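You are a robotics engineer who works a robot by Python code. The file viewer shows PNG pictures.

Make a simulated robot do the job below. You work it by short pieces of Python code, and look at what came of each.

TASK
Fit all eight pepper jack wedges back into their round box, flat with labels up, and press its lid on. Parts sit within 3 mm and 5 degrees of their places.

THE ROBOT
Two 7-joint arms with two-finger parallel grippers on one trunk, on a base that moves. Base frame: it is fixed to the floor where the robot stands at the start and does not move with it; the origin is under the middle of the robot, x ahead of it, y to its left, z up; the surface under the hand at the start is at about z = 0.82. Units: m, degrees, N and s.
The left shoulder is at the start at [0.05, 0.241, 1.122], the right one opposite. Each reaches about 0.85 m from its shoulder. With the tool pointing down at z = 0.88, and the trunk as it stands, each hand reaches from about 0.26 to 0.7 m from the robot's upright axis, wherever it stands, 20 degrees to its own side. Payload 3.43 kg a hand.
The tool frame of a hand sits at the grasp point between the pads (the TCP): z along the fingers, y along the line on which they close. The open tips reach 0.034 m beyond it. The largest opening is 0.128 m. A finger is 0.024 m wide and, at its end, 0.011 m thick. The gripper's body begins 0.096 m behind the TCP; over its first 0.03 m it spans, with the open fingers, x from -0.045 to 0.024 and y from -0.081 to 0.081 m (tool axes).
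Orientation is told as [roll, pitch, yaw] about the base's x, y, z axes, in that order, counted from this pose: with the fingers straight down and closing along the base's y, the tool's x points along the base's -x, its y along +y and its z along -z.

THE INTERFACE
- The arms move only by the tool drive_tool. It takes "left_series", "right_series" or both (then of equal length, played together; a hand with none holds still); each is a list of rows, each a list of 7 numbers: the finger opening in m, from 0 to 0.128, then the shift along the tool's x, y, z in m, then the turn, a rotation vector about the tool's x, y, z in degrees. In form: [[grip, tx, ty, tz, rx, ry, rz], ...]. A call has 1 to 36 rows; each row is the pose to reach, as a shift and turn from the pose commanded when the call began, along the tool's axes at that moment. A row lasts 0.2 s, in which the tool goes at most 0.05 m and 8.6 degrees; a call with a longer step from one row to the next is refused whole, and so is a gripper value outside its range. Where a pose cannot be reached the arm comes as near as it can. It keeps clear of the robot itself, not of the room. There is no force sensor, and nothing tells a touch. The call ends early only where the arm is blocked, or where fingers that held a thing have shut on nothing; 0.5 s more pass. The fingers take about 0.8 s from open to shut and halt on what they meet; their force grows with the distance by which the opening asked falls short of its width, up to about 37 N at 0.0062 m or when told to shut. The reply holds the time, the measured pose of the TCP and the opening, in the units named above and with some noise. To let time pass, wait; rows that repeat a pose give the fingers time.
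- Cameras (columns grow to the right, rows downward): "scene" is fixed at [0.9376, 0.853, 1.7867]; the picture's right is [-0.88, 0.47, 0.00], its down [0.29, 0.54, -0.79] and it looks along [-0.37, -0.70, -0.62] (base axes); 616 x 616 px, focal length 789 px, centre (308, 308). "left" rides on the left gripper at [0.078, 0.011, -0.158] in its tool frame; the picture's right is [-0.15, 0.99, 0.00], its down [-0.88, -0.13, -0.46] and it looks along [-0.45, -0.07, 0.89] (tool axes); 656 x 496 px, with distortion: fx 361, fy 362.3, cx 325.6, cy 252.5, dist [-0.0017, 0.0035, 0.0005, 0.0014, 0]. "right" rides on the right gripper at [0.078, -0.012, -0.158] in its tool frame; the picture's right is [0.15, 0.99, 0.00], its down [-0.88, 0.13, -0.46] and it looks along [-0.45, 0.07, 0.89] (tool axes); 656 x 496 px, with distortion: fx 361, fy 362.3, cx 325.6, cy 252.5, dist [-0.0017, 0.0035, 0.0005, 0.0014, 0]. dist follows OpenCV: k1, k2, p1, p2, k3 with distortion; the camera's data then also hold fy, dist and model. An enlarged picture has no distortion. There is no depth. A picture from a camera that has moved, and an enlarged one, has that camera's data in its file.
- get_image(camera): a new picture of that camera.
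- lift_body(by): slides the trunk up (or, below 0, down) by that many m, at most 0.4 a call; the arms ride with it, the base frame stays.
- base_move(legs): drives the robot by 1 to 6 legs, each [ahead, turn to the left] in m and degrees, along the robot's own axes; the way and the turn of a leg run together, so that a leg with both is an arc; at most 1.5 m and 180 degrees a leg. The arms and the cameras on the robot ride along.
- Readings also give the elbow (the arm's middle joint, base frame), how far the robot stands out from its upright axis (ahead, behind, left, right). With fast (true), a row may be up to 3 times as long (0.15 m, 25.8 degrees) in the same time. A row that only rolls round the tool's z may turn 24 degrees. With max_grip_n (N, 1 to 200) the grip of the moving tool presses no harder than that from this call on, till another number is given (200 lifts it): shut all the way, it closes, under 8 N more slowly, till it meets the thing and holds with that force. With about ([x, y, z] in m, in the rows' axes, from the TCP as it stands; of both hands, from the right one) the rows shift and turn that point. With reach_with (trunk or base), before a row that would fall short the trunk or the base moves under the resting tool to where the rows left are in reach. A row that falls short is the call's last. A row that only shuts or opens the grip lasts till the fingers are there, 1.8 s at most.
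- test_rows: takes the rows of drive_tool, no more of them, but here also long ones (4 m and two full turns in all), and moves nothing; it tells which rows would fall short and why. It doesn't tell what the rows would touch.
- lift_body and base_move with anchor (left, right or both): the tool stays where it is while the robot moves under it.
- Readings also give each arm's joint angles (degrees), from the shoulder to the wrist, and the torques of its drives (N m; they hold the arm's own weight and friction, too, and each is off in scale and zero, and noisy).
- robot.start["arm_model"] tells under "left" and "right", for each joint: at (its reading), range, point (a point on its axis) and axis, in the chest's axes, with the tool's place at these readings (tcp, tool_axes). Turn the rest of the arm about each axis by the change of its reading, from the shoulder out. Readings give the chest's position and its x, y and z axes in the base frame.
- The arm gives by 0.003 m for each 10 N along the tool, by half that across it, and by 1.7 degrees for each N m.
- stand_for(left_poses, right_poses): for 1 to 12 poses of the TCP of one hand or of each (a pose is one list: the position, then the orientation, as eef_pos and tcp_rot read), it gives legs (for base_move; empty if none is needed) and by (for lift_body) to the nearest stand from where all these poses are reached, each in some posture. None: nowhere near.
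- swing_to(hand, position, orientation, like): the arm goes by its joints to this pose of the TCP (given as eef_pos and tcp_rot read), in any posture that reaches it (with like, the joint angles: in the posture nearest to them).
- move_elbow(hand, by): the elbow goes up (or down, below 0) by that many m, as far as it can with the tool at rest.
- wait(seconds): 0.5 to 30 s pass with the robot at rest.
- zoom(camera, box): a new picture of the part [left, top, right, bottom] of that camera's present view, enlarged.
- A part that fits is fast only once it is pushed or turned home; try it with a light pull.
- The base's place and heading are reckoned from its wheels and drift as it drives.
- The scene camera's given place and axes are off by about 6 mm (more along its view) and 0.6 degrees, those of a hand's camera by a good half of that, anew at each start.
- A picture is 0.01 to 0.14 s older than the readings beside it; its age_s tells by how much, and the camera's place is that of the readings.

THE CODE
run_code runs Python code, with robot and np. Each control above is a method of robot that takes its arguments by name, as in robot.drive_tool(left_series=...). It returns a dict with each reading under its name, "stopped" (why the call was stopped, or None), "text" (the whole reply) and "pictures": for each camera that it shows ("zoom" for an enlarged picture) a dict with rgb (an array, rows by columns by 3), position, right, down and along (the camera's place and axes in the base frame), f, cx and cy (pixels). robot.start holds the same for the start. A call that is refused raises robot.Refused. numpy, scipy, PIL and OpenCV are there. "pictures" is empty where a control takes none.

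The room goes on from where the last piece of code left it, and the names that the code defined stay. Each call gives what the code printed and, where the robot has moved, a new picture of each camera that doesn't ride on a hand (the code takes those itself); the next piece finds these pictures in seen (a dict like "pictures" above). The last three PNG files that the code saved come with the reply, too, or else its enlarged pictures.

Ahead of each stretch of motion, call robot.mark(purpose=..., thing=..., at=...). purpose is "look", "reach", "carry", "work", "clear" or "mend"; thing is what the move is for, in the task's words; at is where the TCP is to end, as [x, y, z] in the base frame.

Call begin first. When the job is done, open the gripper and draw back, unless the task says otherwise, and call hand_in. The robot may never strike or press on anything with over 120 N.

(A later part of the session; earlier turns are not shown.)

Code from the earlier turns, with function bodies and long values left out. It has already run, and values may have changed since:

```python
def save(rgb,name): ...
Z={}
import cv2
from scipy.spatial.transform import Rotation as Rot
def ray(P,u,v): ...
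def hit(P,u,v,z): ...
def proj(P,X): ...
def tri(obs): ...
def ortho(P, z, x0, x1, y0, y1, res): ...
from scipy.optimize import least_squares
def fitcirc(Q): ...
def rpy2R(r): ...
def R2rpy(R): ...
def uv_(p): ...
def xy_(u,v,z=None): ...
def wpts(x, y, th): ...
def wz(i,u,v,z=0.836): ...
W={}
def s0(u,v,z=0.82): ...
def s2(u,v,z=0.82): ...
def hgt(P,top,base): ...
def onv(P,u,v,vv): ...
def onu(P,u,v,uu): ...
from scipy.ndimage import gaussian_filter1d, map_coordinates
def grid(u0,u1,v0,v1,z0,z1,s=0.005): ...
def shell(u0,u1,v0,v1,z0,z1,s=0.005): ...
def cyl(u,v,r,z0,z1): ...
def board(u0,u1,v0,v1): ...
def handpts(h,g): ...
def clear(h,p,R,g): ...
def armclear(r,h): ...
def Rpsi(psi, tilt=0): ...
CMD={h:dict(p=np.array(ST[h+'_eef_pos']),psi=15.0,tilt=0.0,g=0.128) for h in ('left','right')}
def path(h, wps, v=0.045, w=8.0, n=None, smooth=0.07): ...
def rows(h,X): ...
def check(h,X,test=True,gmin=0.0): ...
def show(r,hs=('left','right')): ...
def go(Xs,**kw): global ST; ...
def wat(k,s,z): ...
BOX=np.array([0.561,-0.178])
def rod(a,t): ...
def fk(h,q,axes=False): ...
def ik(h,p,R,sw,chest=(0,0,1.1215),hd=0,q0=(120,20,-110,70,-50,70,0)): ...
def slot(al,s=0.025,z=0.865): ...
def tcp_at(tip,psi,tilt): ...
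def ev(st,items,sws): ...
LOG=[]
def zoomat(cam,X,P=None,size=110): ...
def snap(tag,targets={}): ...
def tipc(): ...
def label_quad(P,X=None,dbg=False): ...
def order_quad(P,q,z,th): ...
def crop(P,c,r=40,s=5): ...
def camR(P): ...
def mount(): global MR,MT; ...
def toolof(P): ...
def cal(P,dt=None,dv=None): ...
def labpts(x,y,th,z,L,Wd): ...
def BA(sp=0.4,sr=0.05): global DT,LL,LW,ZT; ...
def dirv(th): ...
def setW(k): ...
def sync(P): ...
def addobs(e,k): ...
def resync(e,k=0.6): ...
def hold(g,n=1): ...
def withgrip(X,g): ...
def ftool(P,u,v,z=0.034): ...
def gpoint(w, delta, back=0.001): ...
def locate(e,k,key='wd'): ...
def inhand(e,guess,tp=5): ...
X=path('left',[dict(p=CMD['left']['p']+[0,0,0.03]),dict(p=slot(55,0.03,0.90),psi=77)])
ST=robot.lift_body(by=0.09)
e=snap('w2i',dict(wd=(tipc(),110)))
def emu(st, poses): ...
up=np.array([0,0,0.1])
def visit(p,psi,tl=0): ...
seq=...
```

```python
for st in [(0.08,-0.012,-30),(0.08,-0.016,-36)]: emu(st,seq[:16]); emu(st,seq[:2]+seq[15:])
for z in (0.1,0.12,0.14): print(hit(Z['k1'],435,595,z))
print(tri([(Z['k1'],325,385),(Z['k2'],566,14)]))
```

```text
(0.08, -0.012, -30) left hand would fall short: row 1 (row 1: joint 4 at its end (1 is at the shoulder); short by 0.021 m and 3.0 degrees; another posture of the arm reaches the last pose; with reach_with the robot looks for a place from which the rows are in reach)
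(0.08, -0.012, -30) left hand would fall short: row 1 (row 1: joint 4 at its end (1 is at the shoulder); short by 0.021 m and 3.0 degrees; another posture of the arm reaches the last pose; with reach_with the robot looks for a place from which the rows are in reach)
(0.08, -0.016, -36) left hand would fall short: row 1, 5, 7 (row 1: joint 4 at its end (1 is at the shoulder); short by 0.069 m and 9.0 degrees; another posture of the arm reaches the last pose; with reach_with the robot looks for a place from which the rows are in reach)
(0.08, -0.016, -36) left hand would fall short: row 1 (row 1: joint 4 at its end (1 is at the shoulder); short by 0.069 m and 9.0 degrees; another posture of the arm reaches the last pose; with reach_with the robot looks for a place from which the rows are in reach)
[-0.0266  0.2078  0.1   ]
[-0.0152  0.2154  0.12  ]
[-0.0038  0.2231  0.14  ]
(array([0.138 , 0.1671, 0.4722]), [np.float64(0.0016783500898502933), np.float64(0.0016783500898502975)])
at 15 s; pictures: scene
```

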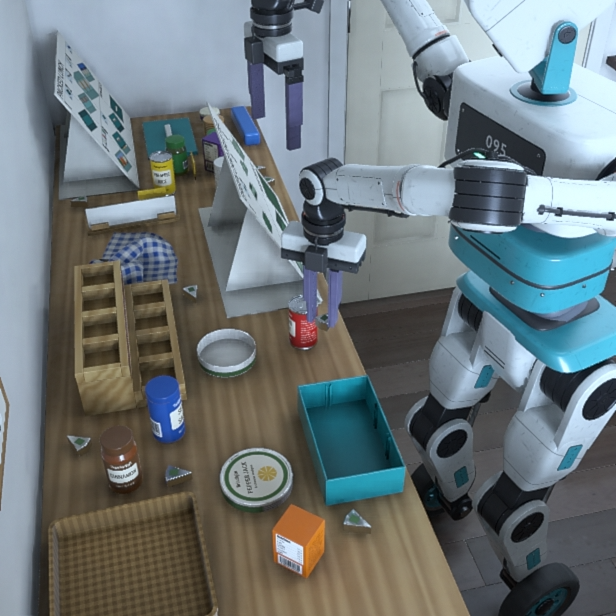

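```python
X=path('left',[dict(p=xy_(0.53,0.065,0.945),psi=77)]);check('left',X,gmin=0.027)
go({'left':X})
ST=robot.base_move(legs=[[0.084,-45]],anchor='left');show(ST,['left']);print(ST['text'])
e=snap('w2j',dict(wd=(tipc(),110),box=(np.r_[BOX,0.835],240)));sync(e['full']);inhand(e,40,0.3)
save(np.hstack([e['full']['rgb'],robot.get_image(camera='right')['pictures']['right']['rgb']]),'a.png');save(e['box']['rgb'],'b.png')
```

```text
left 5 rows; clearance {'can': (0.047, 0), 'teal': (0.057, 3)}
every row is in reach
left [0.5269, -0.0718, 0.946] [0.1, 0.2, 62.2] w 0.0262 err mm [-1.9  2.6  1. ] q [98.1, -11.9, -114.6, 48.3, -65.8, 76.3, -62.3] elbow [0.3467, 0.1597, 1.2491] ('sign1', np.float64(0.19))
t 16.3 stopped None chest [-0.0002, -0.0003, 1.2121] base [-0.0026, -0.0022, -0.1]
left [0.5275, -0.071, 0.9463] [0.0, 0.1, 62.2] w 0.0262 err mm [-1.3  3.4  1.3] q [129.3, 62.5, -142.0, 127.7, -85.7, 67.0, -16.5] elbow [0.5638, 0.2074, 1.2945] ('sign1', np.float64(0.191))
t 23.4 stopped None chest [0.075, -0.0304, 1.2121] base [0.0785, -0.0301, -44.7]
time: 23.4
left_eef_pos: [0.5275, -0.071, 0.9463]
left_tcp_rot: [0.0, 0.1, 62.2]
left_width: 0.0262
left_joint angles: [129.3, 62.5, -142.0, 127.7, -85.7, 67.0, -16.5]
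left_joint torques: [9.8, -4.87, 5.31, -0.64, -0.08, -0.18, 0.1]
left_elbow: [0.5638, 0.2074, 1.2945]
right_eef_pos: [0.1347, -0.5152, 1.2117]
right_tcp_rot: [-0.1, -0.1, -44.7]
right_width: 0.1283
right_joint angles: [-13.7, 136.3, 32.3, 102.6, -44.1, 90.2, -148.1]
right_joint torques: [6.83, 3.13, 3.64, -4.45, 0.02, 0.13, 0.02]
right_elbow: [-0.1541, -0.4344, 1.4317]
trunk travel left (down, up): [-0.383, 0.018]
robot x, y, heading: [0.0785, -0.0301, -44.7]
stands out: [0.43, 0.28, 0.583, 0.522]
chest position: [0.075, -0.0304, 1.2121]
chest axes: [[0.7099, -0.7043, 0.0], [0.7043, 0.7099, 0.0], [0.0, 0.0, 1.0]]
tool-cmd mm [-1.98  4.67  0.41] rot [-0.07 -0.11  0.41]
label in tool mm [ 2.73  3.46 28.48] roll,pitch,dir,squash [ 0.12  0.02 40.56 -3.43] world [522.5 -70.6 916.9] cost 1.3 w 0.0262
at 23 s; pictures: scene, a.png, b.png
```

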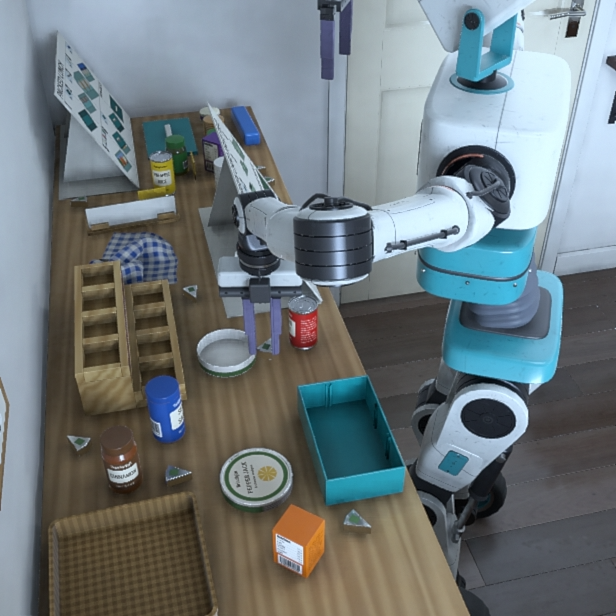

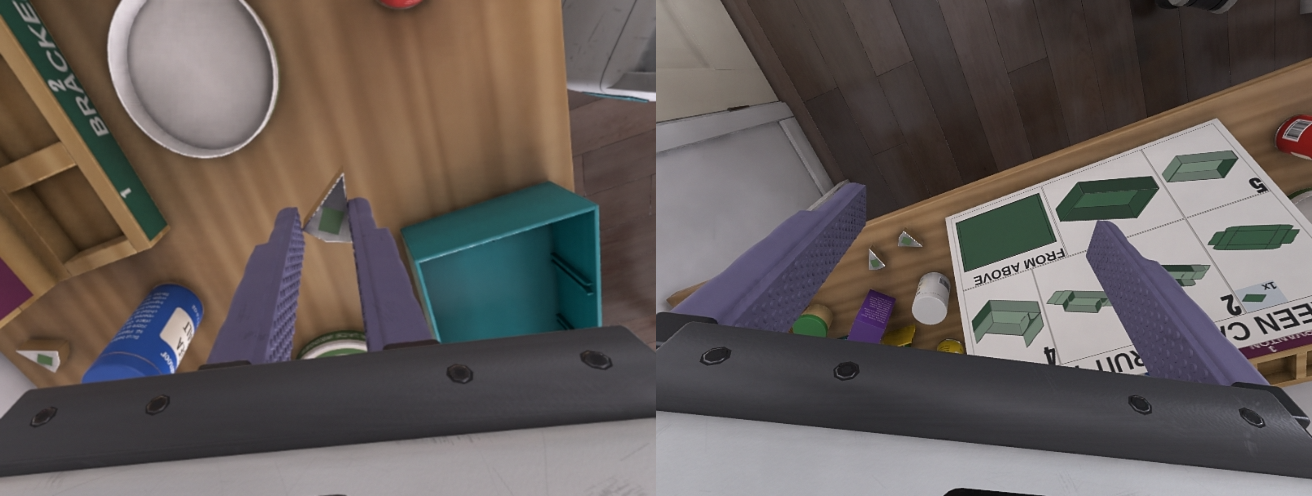

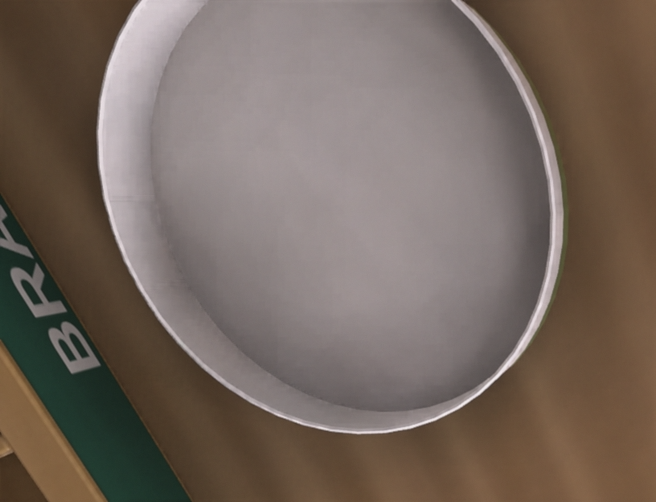

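```python
def lum(P): return np.asarray(P['rgb']).astype(np.float32).mean(2)
def ridge_pts(P,c,r,z,win=0.003,mode='ridge',ch=None,sig=0.0004):
    im=lum(P) if ch is None else ch;s=np.arange(-win-0.002,win+0.002,0.0001);out=[]
    for a in np.radians(np.arange(0,360,2)):
        X=np.c_[c[0]+(r+s)*np.cos(a),c[1]+(r+s)*np.sin(a),np.full(len(s),z)];uv=proj(P,X)
        if uv.min()<1 or uv[:,0].max()>im.shape[1]-2 or uv[:,1].max()>im.shape[0]-2: continue
        pr=map_coordinates(im,[uv[:,1],uv[:,0]],order=1)
        g={'ridge':lambda:-gaussian_filter1d(pr,sig/1e-4,order=2),'fall':lambda:-gaussian_filter1d(pr,sig/1e-4,order=1),'rise':lambda:gaussian_filter1d(pr,sig/1e-4,order=1)}[mode]()
        g[np.abs(s)>win]=-1e9;i=g.argmax()
        if abs(s[i])<win-0.00015: out.append([*uv[i],g[i]])
    return np.array(out)
def hits(P,uv,z): return np.array([hit(P,u,v,z) for u,v in uv[:,:2]])
def ransac_circ(Q,tol=0.0004,r0=None,dr=0.002):
    rng=np.random.default_rng(0);best=None
    for _ in range(400):
        c,r,_e=fitcirc(Q[rng.choice(len(Q),3,replace=False)])
        if r0 and not abs(r-r0)<dr: continue
        m=np.abs(np.linalg.norm(Q[:,:2]-c,axis=1)-r)<tol
        if best is None or m.sum()>best.sum():best=m
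    for _ in range(3):
        c,r,_e=fitcirc(Q[best]);best=np.abs(np.linalg.norm(Q[:,:2]-c,axis=1)-r)<tol
    return c,r,best,_e.std()
def findrim(P,c,r=0.052,z=0.844,win=0.005,**kw):
    r0=r
    for w in (win,0.001):
        uv=ridge_pts(P,c,r,z,w,**kw);c,r,m,sd=ransac_circ(hits(P,uv,z),r0=r0)
    im=np.array(P['rgb']).copy()
    for (u,v,_),k in zip(uv,m): cv2.circle(im,(int(round(u)),int(round(v))),1,(0,255,0) if k else (255,0,0),-1)
    print('circle',(c*1000).round(2),'r %.2f'%(r*1000),m.sum(),'sd %.2f'%(sd*1000),'cam',np.round(P['position'],3));return c,r,uv[m,:2],im
RIM=[];ims=[]
for P in [Z['lz1'],LOG[1]['box'],LOG[-2]['full'],e['box']]:
    c,r,uv,im=findrim(cal(P),BOX);RIM.append((P,uv));ims.append(cv2.resize(im,(656,500)))
save(np.vstack([np.hstack(ims[:2]),np.hstack(ims[2:])]),'a.png')
```

```text
circle [ 555.8  -176.96] r 52.41 148 sd 0.11 cam [0.362 0.046 1.32 ]
circle [ 556.29 -176.78] r 52.90 125 sd 0.12 cam [ 0.326 -0.076  1.123]
circle [ 556.45 -177.23] r 52.69 170 sd 0.19 cam [ 0.353 -0.105  1.125]
circle [ 552.35 -179.54] r 52.19 137 sd 0.09 cam [ 0.48  -0.132  1.1  ]
at 23 s; pictures: a.png
```

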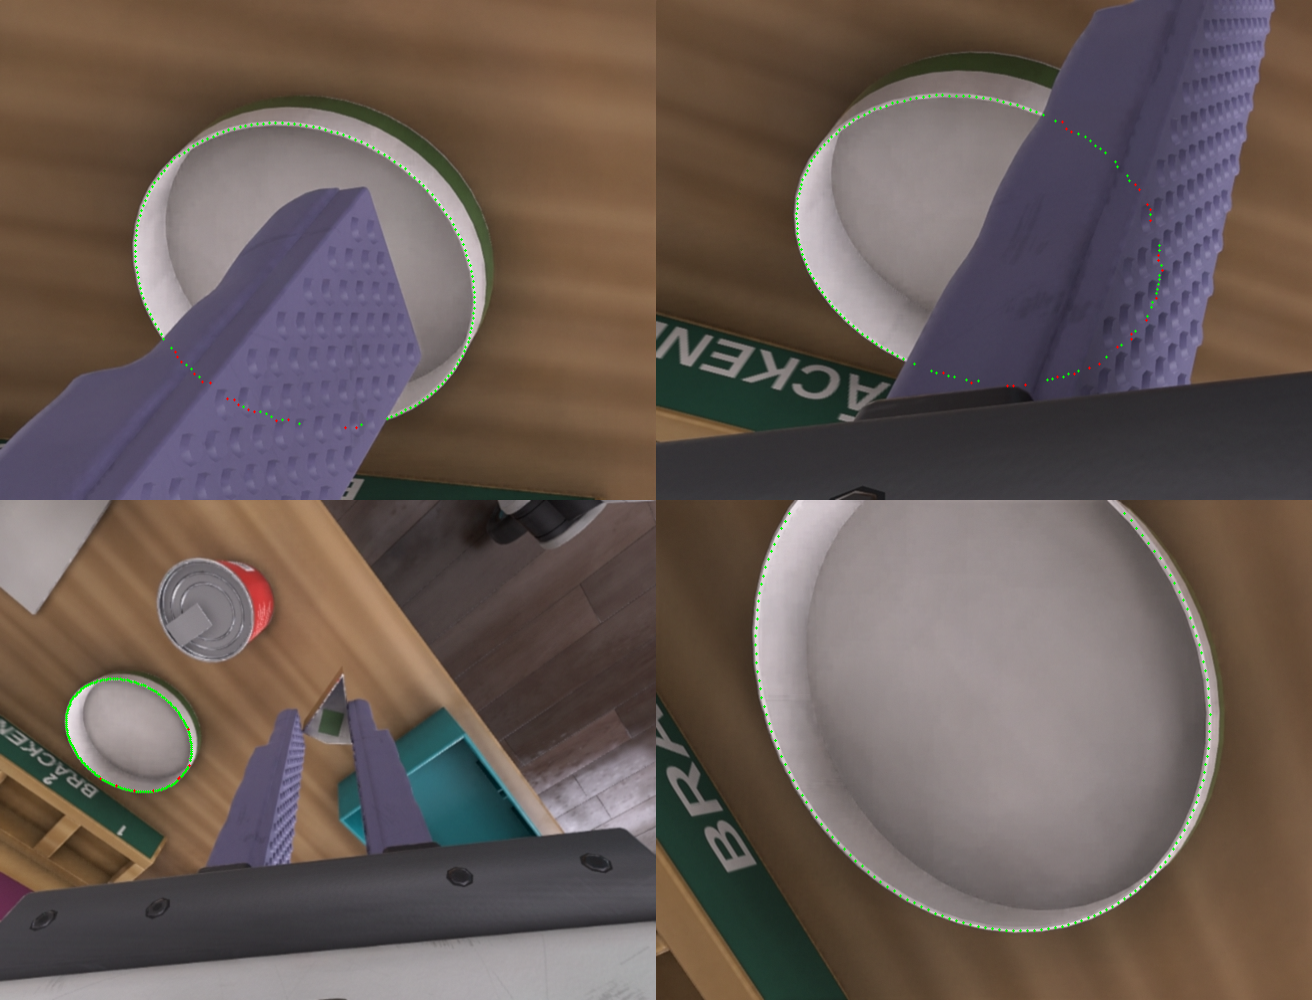

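```python
BOX=np.array([0.55235,-0.17954]);ZR=0.8448;DL=0.0332
def place_pose(ih,al,ztip,tilt=0):
    t,Rw=ih;d=Rpsi(0,tilt)@Rw[:,0];psi=al-15-np.degrees(np.arctan2(d[1],d[0]));psi=CMD['left']['psi']+(psi-CMD['left']['psi']+180)%360-180
    R=Rpsi(psi,tilt);p=np.r_[BOX+DL*dirv(al-15),0]-R@t
    p[2]=ztip-min((R@[x,0,0.034])[2] for x in (-.012,.012));return p,psi
ih=inhand(e,40,0.3);resync(e,1.0)
p,psi=place_pose(ih,55,ZR+0.018);print(p,psi)
X=path('left',[dict(p=p+[-0.005,0.01,0.012],psi=psi),dict(p=p)]);check('left',X,gmin=0.027)
go({'left':X})
e=snap('w2k',dict(wd=(tipc(),110),box=(np.r_[BOX,0.84],300)));sync(e['full']);ih=inhand(e,40,0.3)
c,r,uv,im=findrim(cal(e['box']),BOX);RIM.append((e['box'],uv))
for z in (0.843,0.844,0.845,0.846,0.847):
    print(z,[np.round(np.r_[fitcirc(hits(cal(P),uv,z))[:2]]*1000,2) for P,uv in RIM])
save(np.hstack([im,e['box']['rgb']]),'a.png')
```

```text
label in tool mm [ 2.73  3.46 28.48] roll,pitch,dir,squash [ 0.12  0.02 40.56 -3.43] world [522.5 -70.6 916.9] cost 1.3 w 0.0262
[ 0.5821 -0.1574  0.8968] 76.85157991800031
left 5 rows; clearance {'sign1': (0.05, 4), 'rackL': (0.044, 4)}
every row is in reach
left [0.5825, -0.157, 0.8966] [0.0, 0.1, 62.2] w 0.0262 err mm [ 0.4  0.4 -0.2] q [103.8, 49.8, -123.0, 103.5, -86.1, 66.2, -22.6] elbow [0.5867, 0.1168, 1.252] ('sign1', np.float64(0.124))
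t 24.9 stopped None chest [0.0756, -0.031, 1.2124] base [0.0785, -0.0301, -44.7]
tool-cmd mm [ 1.38 -0.03  0.74] rot [-0.13  0.14  0.47]
label in tool mm [ 2.65  3.45 28.6 ] roll,pitch,dir,squash [ 0.28  0.12 40.47 -3.39] world [ 579.1 -158.3  869. ] cost 2.2 w 0.0262
circle [ 553.88 -180.15] r 52.42 151 sd 0.12 cam [ 0.537 -0.22   1.052]
0.843 [array([ 556.19, -177.42,   52.51]), array([ 557.11, -177.14,   53.09]), array([ 557.17, -177.48,   52.88]), array([ 552.63, -179.73,   52.39]), array([ 553.96, -179.96,   52.67])]
0.844 [array([ 555.78, -176.95,   52.4 ]), array([ 556.29, -176.78,   52.9 ]), array([ 556.45, -177.23,   52.69]), array([ 552.35, -179.54,   52.19]), array([ 553.88, -180.15,   52.42])]
0.845 [array([ 555.37, -176.48,   52.29]), array([ 555.46, -176.42,   52.71]), array([ 555.72, -176.97,   52.5 ]), array([ 552.06, -179.36,   51.98]), array([ 553.8 , -180.34,   52.17])]
0.846 [array([ 554.97, -176.01,   52.18]), array([ 554.64, -176.06,   52.52]), array([ 555.  , -176.72,   52.32]), array([ 551.78, -179.17,   51.78]), array([ 553.72, -180.53,   51.92])]
0.847 [array([ 554.56, -175.54,   52.07]), array([ 553.81, -175.7 ,   52.33]), array([ 554.27, -176.46,   52.13]), array([ 551.5 , -178.99,   51.57]), array([ 553.64, -180.72,   51.67])]
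at 25 s; pictures: scene, a.png
```

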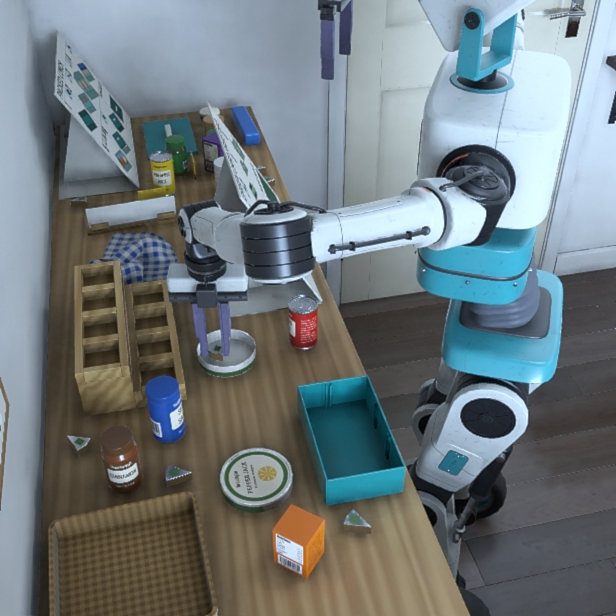

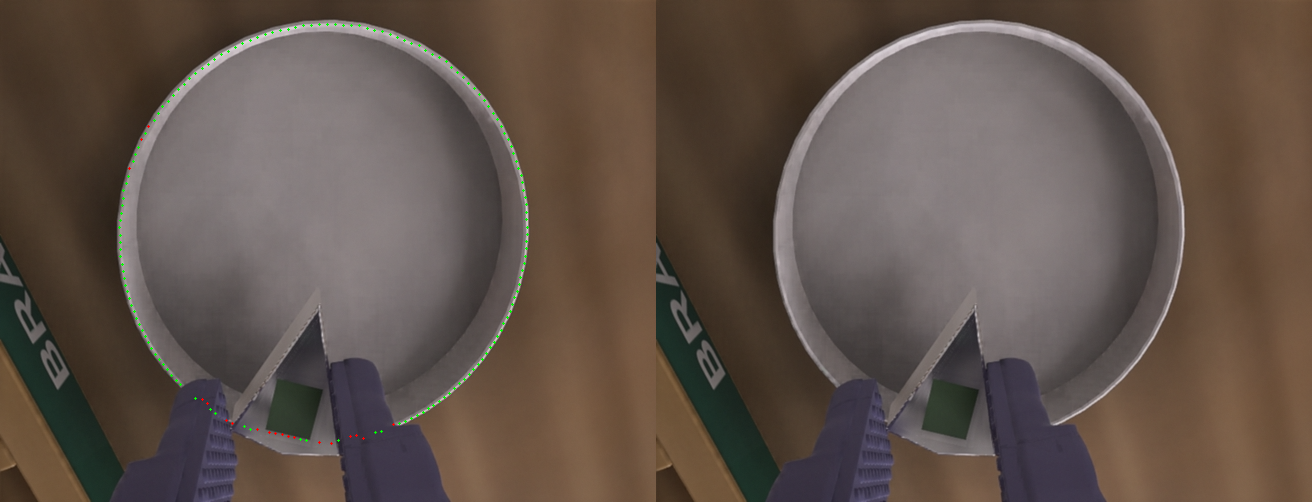

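```python
ZR=0.845;RR=0.0522;BOX=fitcirc(hits(cal(RIM[-1][0]),RIM[-1][1],ZR))[0]
resync(e,0.7)
p,psi=place_pose(ih,55,ZR+0.001);psi-=0.4
X=path('left',[dict(p=p,psi=psi)],v=0.015)
go({'left':X})
e0=snap('w2l',dict(wd=(tipc(),110),box=(np.r_[BOX,0.84],300)));sync(e0['full']);inhand(e0,40,0.3);findrim(cal(e0['box']),BOX,z=ZR)
zs=robot.zoom(camera='scene',box=[172,298,276,402])['pictures']['zoom']
robot.mark(purpose='clear',thing='pepper jack wedge',at=(p+[0,0,0.04]).tolist())
go({'left':hold(0.042)})
e=snap('w2m',dict(wd=(tipc()-[0,0,.008],110),box=(np.r_[BOX,0.84],300)));sync(e['full']);inhand(e,40,0.3);findrim(cal(e['box']),BOX,z=ZR)
save(np.hstack([e0['box']['rgb'],e['box']['rgb']]),'a.png');save(zs['rgb'],'b.png')
```

```text
left [0.5833, -0.158, 0.8799] [0.0, 0.1, 61.8] w 0.0262 err mm [-0.2  0.3 -0.1] q [101.5, 49.2, -123.5, 102.4, -87.5, 64.3, -22.9] elbow [0.5876, 0.1129, 1.2451] ('sign1', np.float64(0.12))
t 26.1 stopped None chest [0.0756, -0.0311, 1.2124] base [0.0785, -0.0301, -44.7]
tool-cmd mm [ 0.66  1.23 -0.51] rot [-0.07  0.04  0.39]
label in tool mm [ 2.72  3.46 28.44] roll,pitch,dir,squash [ 0.25  0.11 39.96 -3.49] world [ 579.8 -157.9  851.1] cost 1.8 w 0.0262
circle [ 553.48 -180.28] r 51.85 147 sd 0.11 cam [ 0.537 -0.219  1.034]
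left [0.5833, -0.158, 0.8799] [0.0, 0.1, 61.8] w 0.0426 err mm [-0.2  0.3 -0.1] q [101.5, 49.2, -123.5, 102.4, -87.5, 64.3, -22.9] elbow [0.5876, 0.1129, 1.2451] ('sign1', np.float64(0.12))
t 26.9 stopped None chest [0.0756, -0.0311, 1.2124] base [0.0785, -0.0301, -44.7]
tool-cmd mm [ 0.68  1.23 -0.61] rot [-0.07  0.04  0.39]
label in tool mm [ 2.55  3.6  39.14] roll,pitch,dir,squash [ 0.08  0.03 39.99 -1.03] world [ 579.8 -157.7  840.3] cost 0.3 w 0.0426
circle [ 553.47 -180.24] r 51.98 151 sd 0.12 cam [ 0.537 -0.219  1.034]
at 27 s; pictures: scene, a.png, b.png
```

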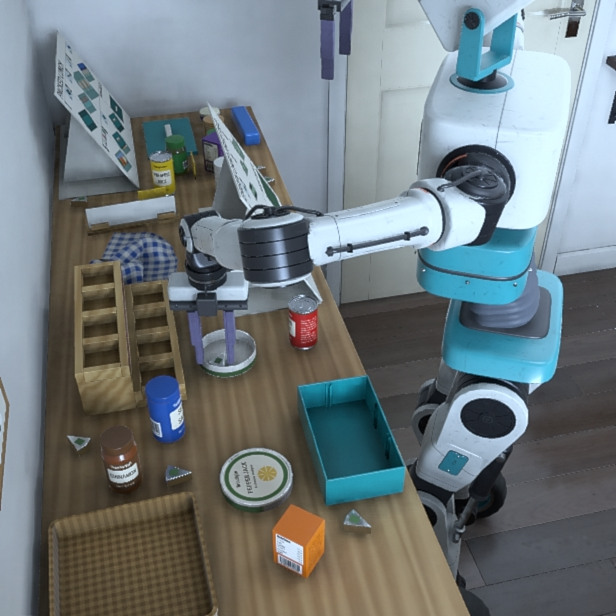

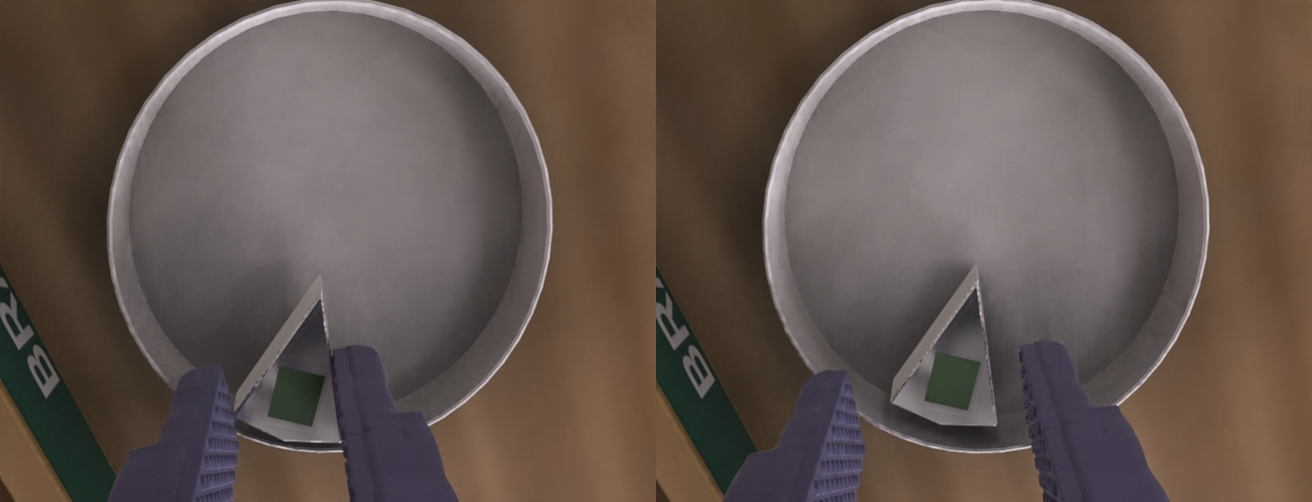

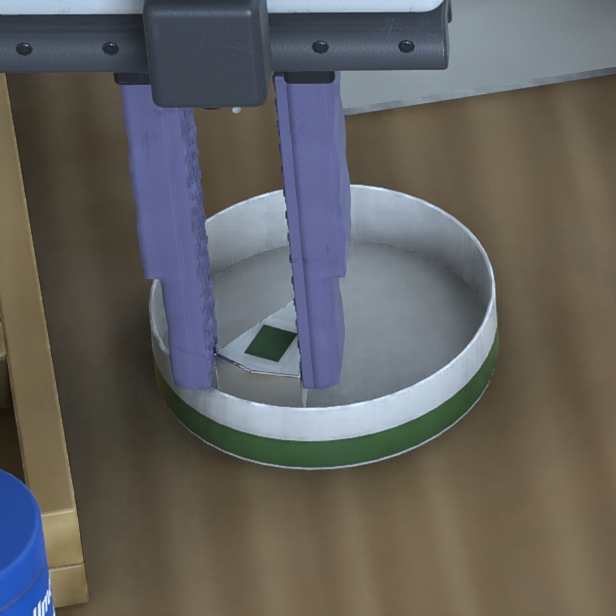

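```python
DL=0.0338;BOX=np.array([0.5536,-0.1803]);SH=np.array([-0.002,-0.0038,0])
locate(dict(wd=Z['fl2']),1);W[1]+=SH
for k in (3,4,5): W[k]+=[-0.005,-0.001,0]
DEL=[-21.75,21.75,79.1,100.9,158.25,201.75,259.1,280.9]
def opts(k,tilts=(0,)):
    for d in DEL:
        c,wd=gpoint(W[k],d);psi=W[k][2]+15+d
        for tl in tilts:
            cl=clear('left',tcp_at(np.r_[c,0.8305],psi,tl),Rpsi(psi,tl),wd+0.014);print(k,d,'psi %.0f'%psi,tl,{a:round(float(v),3) for a,v in cl.items() if v<0.04})
opts(1);opts(3);opts(5)
```

```text
wedge 1 label [541.   253.09 -58.06 837.53] rms px 0.14 shift [-2.1  1.8 -0. ]
1 -21.75 psi -65 0 {'teal': 0.014, 'orange': 0.019}
1 21.75 psi -21 0 {'teal': 0.002, 'orange': 0.029}
1 79.1 psi 36 0 {'teal': 0.004}
1 100.9 psi 58 0 {'teal': 0.016, 'orange': 0.028}
1 158.25 psi 115 0 {'teal': 0.014, 'orange': 0.019}
1 201.75 psi 159 0 {'teal': 0.002, 'orange': 0.029}
1 259.1 psi 216 0 {'teal': 0.004}
1 280.9 psi 238 0 {'teal': 0.016, 'orange': 0.028}
3 -21.75 psi -33 0 {'cinn': 0.037, 'basket': 0.034}
3 21.75 psi 10 0 {'salt': 0.039, 'cinn': 0.035, 'basket': 0.038}
3 79.1 psi 68 0 {'cinn': 0.021}
3 100.9 psi 90 0 {'cinn': 0.021}
3 158.25 psi 147 0 {'cinn': 0.037, 'basket': 0.034}
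3 201.75 psi 190 0 {'salt': 0.039, 'cinn': 0.035, 'basket': 0.038}
3 259.1 psi 248 0 {'cinn': 0.021}
3 280.9 psi 270 0 {'cinn': 0.021}
5 -21.75 psi -100 0 {'sign1': 0.037, 'rackL': 0.011, 'cloth': 0.008}
5 21.75 psi -56 0 {'rackL': 0.015, 'cloth': 0.026}
5 79.1 psi 1 0 {'sign1': 0.003, 'rackL': 0.04, 'cloth': 0.006}
5 100.9 psi 23 0 {'sign1': 0.006, 'rackL': 0.022, 'cloth': 0.001}
5 158.25 psi 80 0 {'sign1': 0.037, 'rackL': 0.011, 'cloth': 0.008}
5 201.75 psi 124 0 {'rackL': 0.015, 'cloth': 0.026}
5 259.1 psi 181 0 {'rackL': 0.04, 'cloth': 0.006}
5 280.9 psi 203 0 {'rackL': 0.022, 'cloth': 0.001}
at 27 s; pictures: none, as the robot has not moved
```

```python
def approach(k,delta,vias,zh=0.90,tilt=0,extra=0.014,run=True,**kw):
    global e
    c,wd=gpoint(W[k],delta);psi=W[k][2]+15+delta;psi=CMD['left']['psi']+(psi-CMD['left']['psi']+180)%360-180
    pg=tcp_at(np.r_[c,0.8305],psi,tilt);ph=pg+[0,0,zh-0.8645]
    wps=[dict(v) for v in vias];wps[0].setdefault('psi',CMD['left']['psi']);wps[0].setdefault('tilt',CMD['left']['tilt'])
    wps+=[dict(p=np.r_[ph[:2],max(wps[-1]['p'][2],ph[2]+0.02)],psi=psi,tilt=tilt,g=wd+extra),dict(p=ph)]
    X=path('left',wps,**kw);check('left',X)
    if not run: return X
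    robot.mark(purpose='reach',thing='pepper jack wedge',at=pg.tolist())
    go({'left':X});e=snap('w%da'%k,dict(wd=(wat(k,.024,.837),110)));sync(e['full'])
    e['zt']=locate(e,k);save(np.hstack([e['full']['rgb'],e['wd']['rgb'][:496]]),'a.png')
resync(e,0.5)
vias=[dict(p=CMD['left']['p']+[0,0,0.06]),dict(p=xy_(0.53,0.2,0.96))]
X=approach(1,100.9,vias,run=False)
```

```text
left 13 rows; clearance {'sign1': (0.053, 0), 'rackL': (0.035, 0), 'teal': (0.017, 11), 'orange': (0.029, 12)}
every row is in reach
at 27 s; pictures: scene
```

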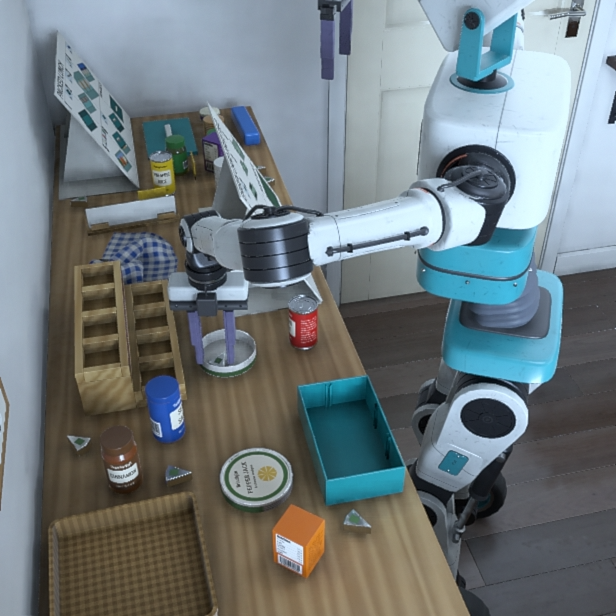

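```python
approach(1,100.9,vias)
```

```text
left 13 rows; clearance {'sign1': (0.053, 0), 'rackL': (0.035, 0), 'teal': (0.017, 11), 'orange': (0.029, 12)}
every row is in reach
left [0.5343, 0.2576, 0.8997] [-0.2, 0.2, 43.2] w 0.0525 err mm [-2.7 -0.1 -0.3] q [100.4, 139.2, -109.0, 127.3, -103.4, 85.1, -102.0] elbow [0.2794, 0.4113, 1.1643] ('orange', np.float64(0.211))
t 30.0 stopped None chest [0.0745, -0.031, 1.212] base [0.0785, -0.0301, -44.7]
tool-cmd mm [-3.79 -0.19 -0.46] rot [-0.35 -0.01  0.45]
wedge 1 label [540.07 249.29 -58.48 837.01] rms px 0.10 shift [ 1.2  0.1 -0.4]
at 30 s; pictures: scene, a.png
```

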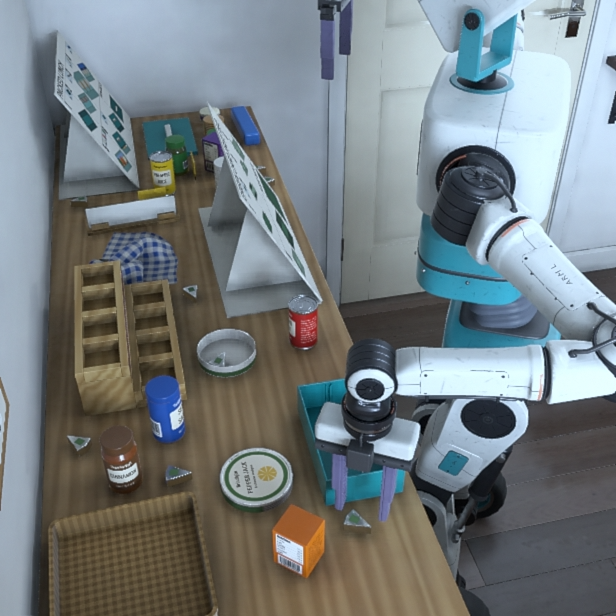

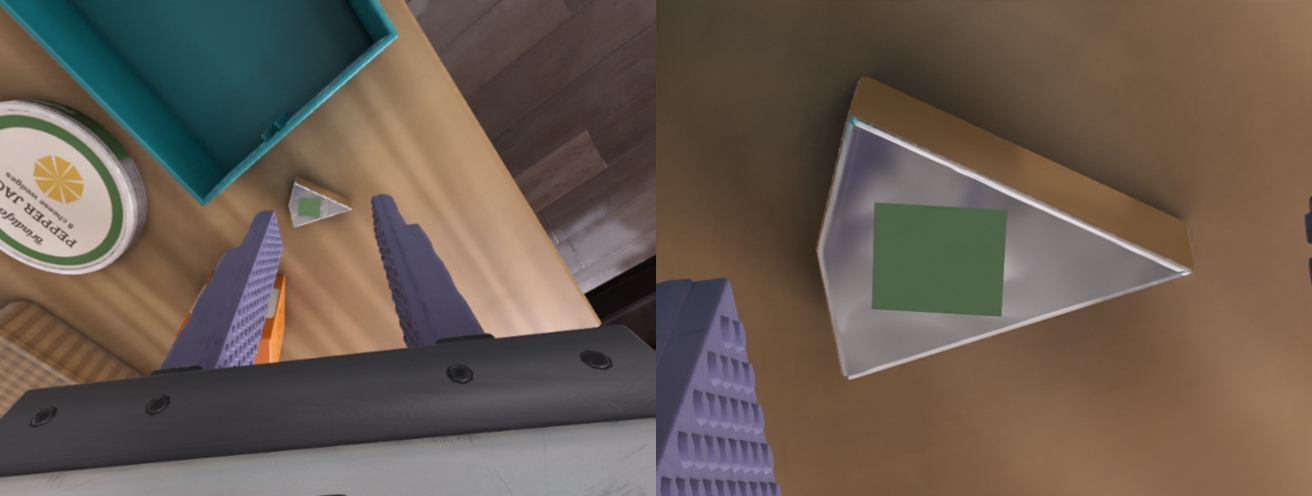

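```python
CMD['left']['psi']+=0.3
def grasp(k,delta,tilt=0,depth=0.0058,force=8,back=0.001):
    global e,ih
    resync(e,0.9);c,wd=gpoint(W[k],delta,back);psi=W[k][2]+15+delta;psi=CMD['left']['psi']+(psi-CMD['left']['psi']+180)%360-180
    zt=0.6*e['zt']+0.4*0.8365;assert abs(zt-0.8365)<0.002
    pg=tcp_at(np.r_[c,zt-depth],psi,tilt)
    X=path('left',[dict(p=pg+[0,0,0.014],psi=psi),dict(p=pg)],v=0.02)
    go({'left':withgrip(np.vstack([X,X[-1:]]),0.0)},max_grip_n=force)
    e=snap('w%db'%k,dict(wd=(tipc()+[0,0,.005],110)));sync(e['full']);ih=inhand(e,W[k][2],0.3)
    save(np.hstack([e['full']['rgb'],e['wd']['rgb'][:496]]),'a.png')
grasp(1,100.9,back=0)
```

```text
left [0.538, 0.257, 0.8641] [0.1, 0.2, 42.4] w 0.0388 err mm [-0.8 -1.4 -0.9] q [97.8, 135.9, -116.0, 123.9, -106.3, 76.4, -101.7] elbow [0.293, 0.4136, 1.1761] ('orange', np.float64(0.176))
t 32.4 stopped None chest [0.0746, -0.0314, 1.2119] base [0.0785, -0.0301, -44.7]
tool-cmd mm [ 0.34 -0.22 -1.41] rot [-0.17  0.16 -0.13]
label in tool mm [ 4.07 -7.1  25.92] roll,pitch,dir,squash [ -0.05  -0.03 -58.54  -3.15] world [540.9 250.1 837.7] cost 1.7 w 0.0388
at 32 s; pictures: scene, a.png
```

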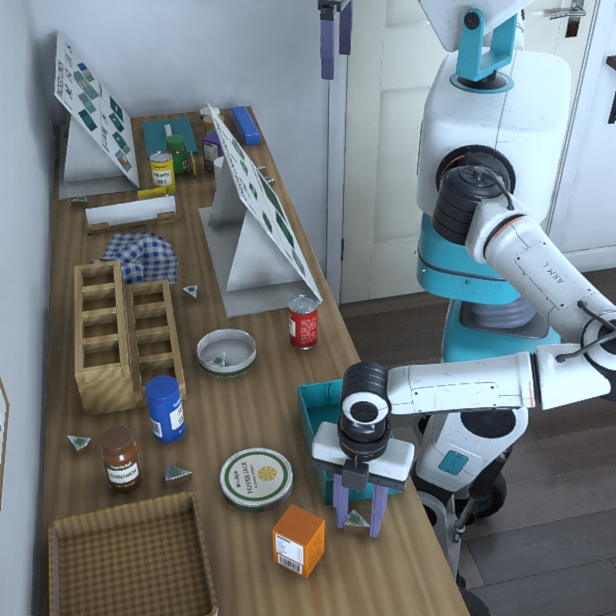

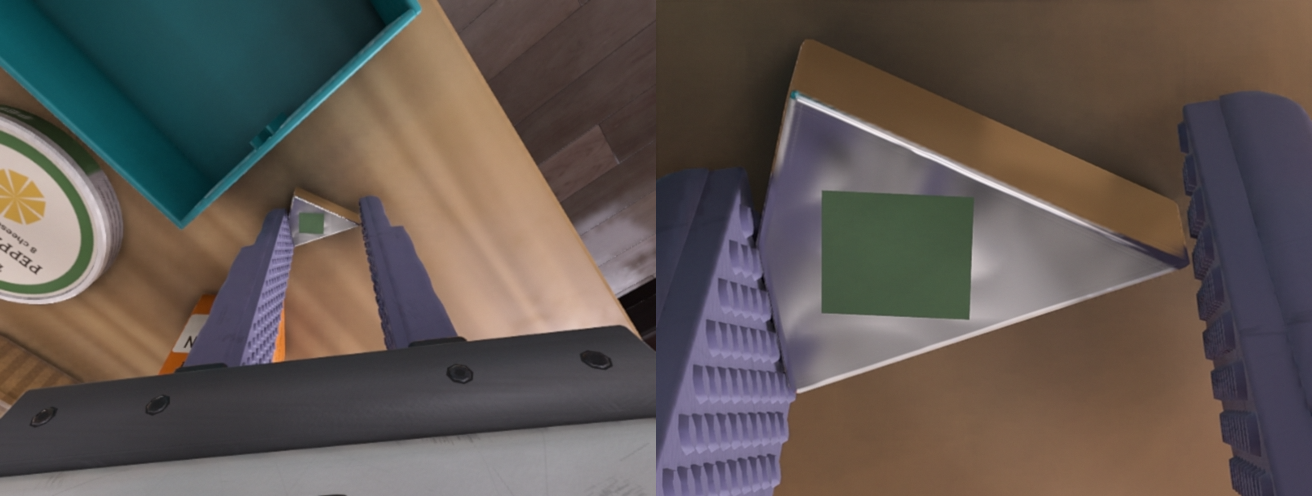

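```python
ZL=0.8392
def boxlabels(P,als,zl=None):
    C=cal(P);out={}
    for al in als:
        X=np.r_[BOX+DL*dirv(al-15),ZL]
        try:
            Pz=cal(zoomat('left',X,LOG[-1]['full']));q,Q=order_quad(Pz,label_quad(Pz,X),ZL,al-15)
            s=least_squares(lambda x:(proj(Pz,labpts(x[0]/1e3,x[1]/1e3,x[2],x[3]/1e3,LL,LW))-q).ravel(),np.r_[Q.mean(0)[:2]*1e3,al-15,839]);x=s.x;rms=np.sqrt(np.mean(s.fun**2))
            d=Q.mean(0)[:2]-BOX
            if rms<1 and np.linalg.norm(Q.mean(0)-X)<0.01: print(' slot',al,'radial %.1f side %.1f dir %.1f z %.1f rms %.2f'%(d@dirv(al-15)*1e3,d@dirv(al+75)*1e3,x[2]+15-al,x[3],rms));out[al]=x
            else: print(' slot',al,'hidden')
        except Exception as ex: print(' slot',al,'hidden')
    return out
DONE=[55]
def seebox(e):
    global BOX
    c,r,uv,im=findrim(cal(e['box']),BOX,RR,ZR);C=cal(e['box'])['position'];zr=C[2]-(C[2]-ZR)*RR/r;print('rim z by size %.4f'%zr);BOX=c;e['zr']=zr;return im
def carry(al,vias,tilt=0,zh=0.020,run=True,**kw):
    global e,ih
    p,psi=place_pose(ih,al,ZR+zh,tilt)
    wps=[dict(v) for v in vias];wps[0].setdefault('psi',CMD['left']['psi']);wps[0].setdefault('tilt',CMD['left']['tilt'])
    wps+=[dict(p=p+[0,0,0.03],psi=psi,tilt=tilt),dict(p=p)]
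    X=path('left',wps,**kw);check('left',X,gmin=ST['left_width'])
    if not run: return X
    robot.mark(purpose='carry',thing='pepper jack wedge',at=(p-[0,0,zh-0.001]).tolist())
    go({'left':X});e=snap('c%d'%al,dict(wd=(tipc()+[0,0,.005],110),box=(np.r_[BOX,0.84],300)));sync(e['full']);ih=inhand(e,al-15,0.3)
    im=seebox(e);boxlabels(e['box'],DONE);save(np.hstack([im[:496],e['wd']['rgb'][:496]]),'a.png')
carry(325,[dict(p=CMD['left']['p']+[0,0,0.105]),dict(p=xy_(0.53,0.18,0.965))])
```

```text
left 15 rows; clearance {'teal': (0.021, 0), 'orange': (0.029, 0), 'sign1': (0.016, 14), 'rackL': (0.037, 14)}
every row is in reach
left [0.574, -0.2011, 0.9006] [0.0, 0.3, 50.9] w 0.0387 err mm [ 1.6 -2.5  1.6] q [88.8, 46.1, -102.2, 98.0, -92.6, 77.0, -32.0] elbow [0.5905, 0.094, 1.2059] ('sign1', np.float64(0.092))
t 36.0 stopped None chest [0.0746, -0.0314, 1.2121] base [0.0785, -0.0301, -44.7]
tool-cmd mm [ 0.96 -0.89  1.6 ] rot [-0.14  0.17  0.14]
label in tool mm [ 3.94 -7.11 26.18] roll,pitch,dir,squash [  0.05  -0.03 310.1   -2.89] world [ 576.3 -207.   874.4] cost 0.4 w 0.0387
circle [ 552.98 -179.82] r 52.18 156 sd 0.11 cam [ 0.516 -0.251  1.056]
rim z by size 0.8449
 slot 55 hidden
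at 36 s; pictures: scene, a.png
```

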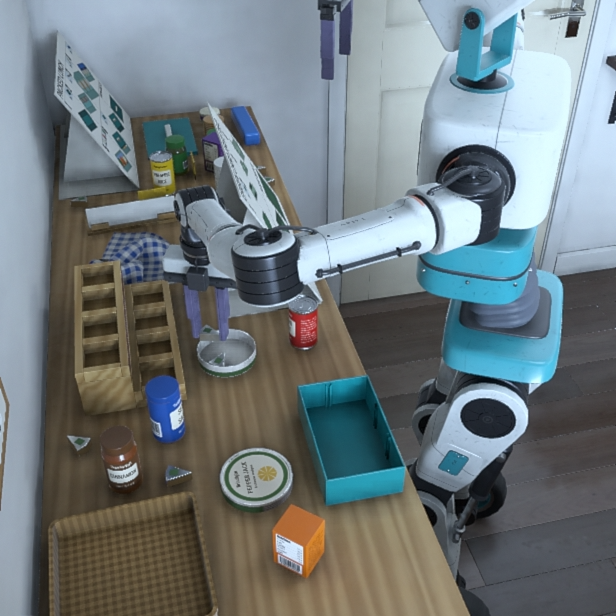

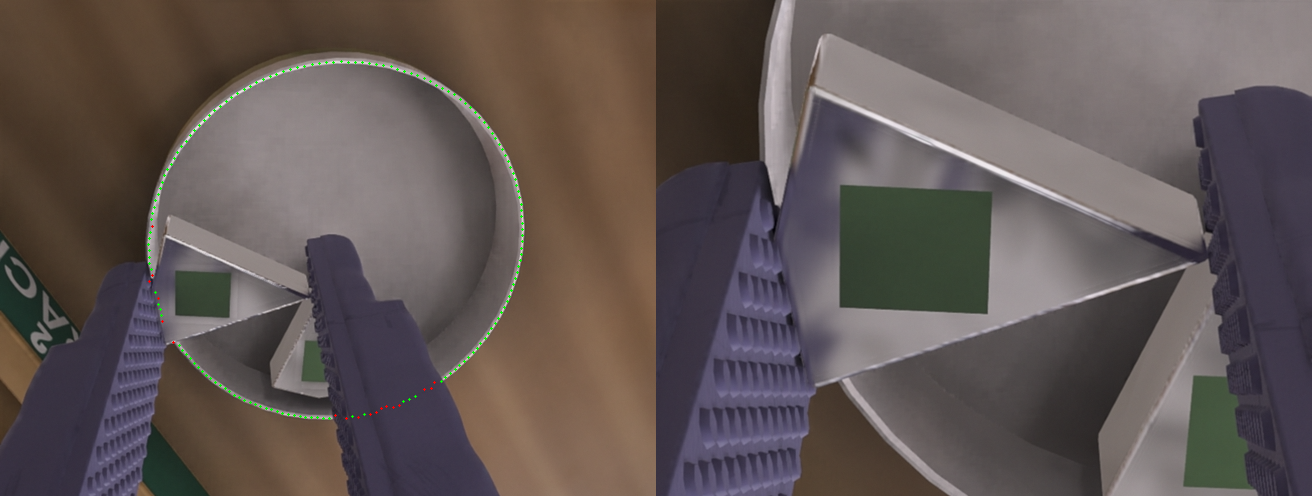

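```python
def place(al,tilt=0,gap=0.0013,op=0.014):
    global e
    resync(e,0.7);zr=0.5*ZR+0.5*e['zr'];p,psi=place_pose(ih,al,zr+gap,tilt)
    R=toolof(e['full'])[1];psi-=Rot.from_matrix(R@Rpsi(CMD['left']['psi'],tilt).T).as_rotvec(degrees=True)[2]
    w=ST['left_width']
    go({'left':path('left',[dict(p=p+[0,0,0.011],psi=psi),dict(p=p)],v=0.012)})
    e0=snap('p%d'%al,dict(wd=(tipc()+[0,0,.005],110),box=(np.r_[BOX,0.84],300)));sync(e0['full']);t,_=inhand(e0,al-15,0.3);seebox(e0)
    pp,R=toolof(e0['full']);err=(pp+R@t)[:2]-BOX-DL*dirv(al-15);print('error before release',err*1000)
    if np.linalg.norm(err)>0.0024: print('NOT released');e=e0;save(e0['box']['rgb'],'a.png');return False
    robot.mark(purpose='clear',thing='pepper jack wedge',at=p.tolist())
    go({'left':hold(w+op)});DONE.append(al)
    e=snap('r%d'%al,dict(box=(np.r_[BOX,0.84],300)));seebox(e);boxlabels(e['box'],DONE)
    save(np.hstack([e0['box']['rgb'],e['box']['rgb']]),'b.png');return True
place(325)
```

```text
left [0.573, -0.1983, 0.8799] [0.0, 0.3, 50.9] w 0.0387 err mm [ 1.3 -0.1 -0.4] q [86.6, 45.9, -102.9, 97.5, -94.4, 74.9, -31.9] elbow [0.5919, 0.0933, 1.1944] ('sign1', np.float64(0.086))
t 37.1 stopped None chest [0.0746, -0.0314, 1.2121] base [0.0785, -0.0301, -44.7]
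tool-cmd mm [ 0.92  1.04 -0.24] rot [-0.27  0.13  0.23]
label in tool mm [ 3.9  -7.13 26.29] roll,pitch,dir,squash [  0.02  -0.08 310.09  -2.81] world [ 575.6 -204.8  853.8] cost 0.9 w 0.0387
circle [ 552.75 -180.47] r 51.96 145 sd 0.16 cam [ 0.515 -0.249  1.035]
rim z by size 0.8441
error before release [1.1334 1.5901]
left [0.573, -0.1983, 0.8798] [0.0, 0.3, 50.9] w 0.0524 err mm [ 1.3 -0.1 -0.5] q [86.6, 45.9, -102.9, 97.5, -94.4, 74.9, -31.9] elbow [0.5919, 0.0933, 1.1944] ('sign1', np.float64(0.086))
t 37.9 stopped None chest [0.0746, -0.0314, 1.2121] base [0.0785, -0.0301, -44.7]
circle [ 552.81 -180.36] r 52.03 170 sd 0.11 cam [ 0.515 -0.249  1.035]
rim z by size 0.8444
 slot 55 radial 35.7 side 0.7 dir 0.1 z 840.8 rms 0.04
 slot 325 radial 33.5 side 2.6 dir 0.1 z 839.6 rms 0.34
at 38 s; pictures: scene, b.png
```

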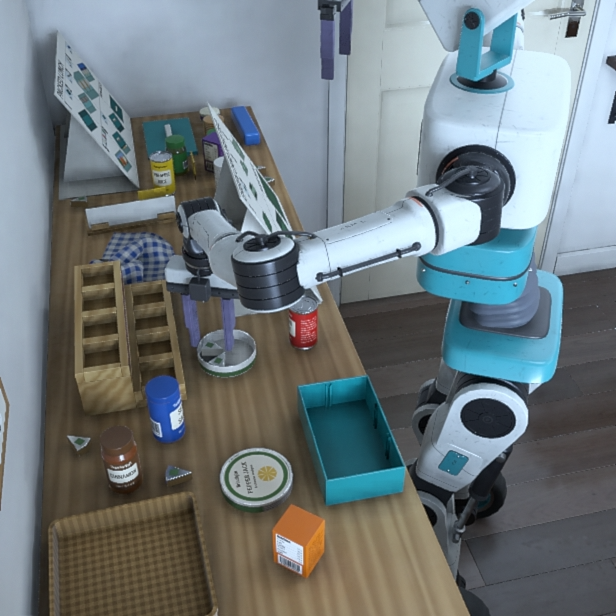

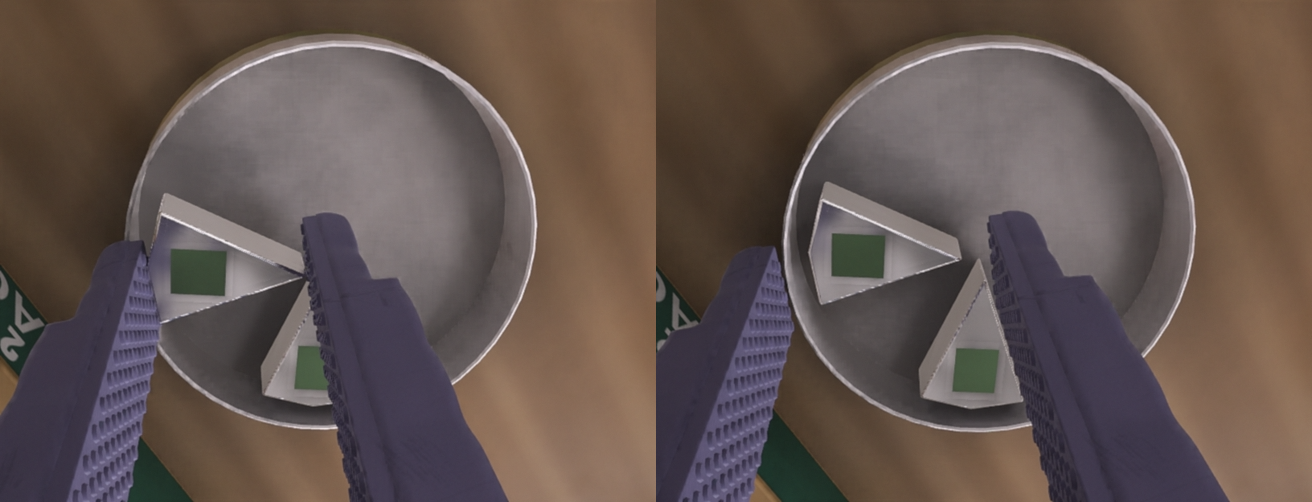

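```python
RR=0.0521;ZL=0.840
def resync(e,k=1.0): CMD['left']['p']=CMD['left']['p']+(1.0 if k>0.6 else k)*(toolof(e['full'])[0]-CMD['left']['p'])
def seebox(e):
    global BOX,ZL
    c,r,uv,im=findrim(cal(e['box']),BOX,RR,ZR);C=cal(e['box'])['position'];k=1+0.6*(RR/r-1);zr=C[2]-(C[2]-ZR)*k;print('rim z %.4f'%zr);BOX=C[:2]+(c-C[:2])*k;e['zr']=zr;ZL=zr-0.0048;return im
resync(e,0.5)
approach(3,158.25,[dict(p=CMD['left']['p']+np.r_[xy_(0.003,0.012),0.035]),dict(p=xy_(0.61,0.12,0.945)),dict(p=xy_(0.645,0.22,0.945))])
```

```text
left 14 rows; clearance {'sign1': (0.023, 0), 'rackL': (0.029, 0), 'salt': (0.03, 6), 'cinn': (0.037, 13), 'basket': (0.038, 13)}
every row is in reach
left [0.7444, 0.0433, 0.9007] [0.1, -0.2, 132.0] w 0.0417 err mm [-0.4 -2.3  0.7] q [87.2, 78.7, -100.9, 85.7, -89.3, 76.3, 3.7] elbow [0.5515, 0.2627, 1.2058] ('frame', np.float64(0.146))
t 41.2 stopped None chest [0.0753, -0.0317, 1.2147] base [0.0785, -0.0301, -44.7]
tool-cmd mm [-1.68 -0.56  0.12] rot [-0.13  0.09  0.06]
wedge 3 label [740.04  41.07 -27.07 836.25] rms px 0.08 shift [-0.4 -3.6 -0.7]
at 41 s; pictures: scene, a.png
```

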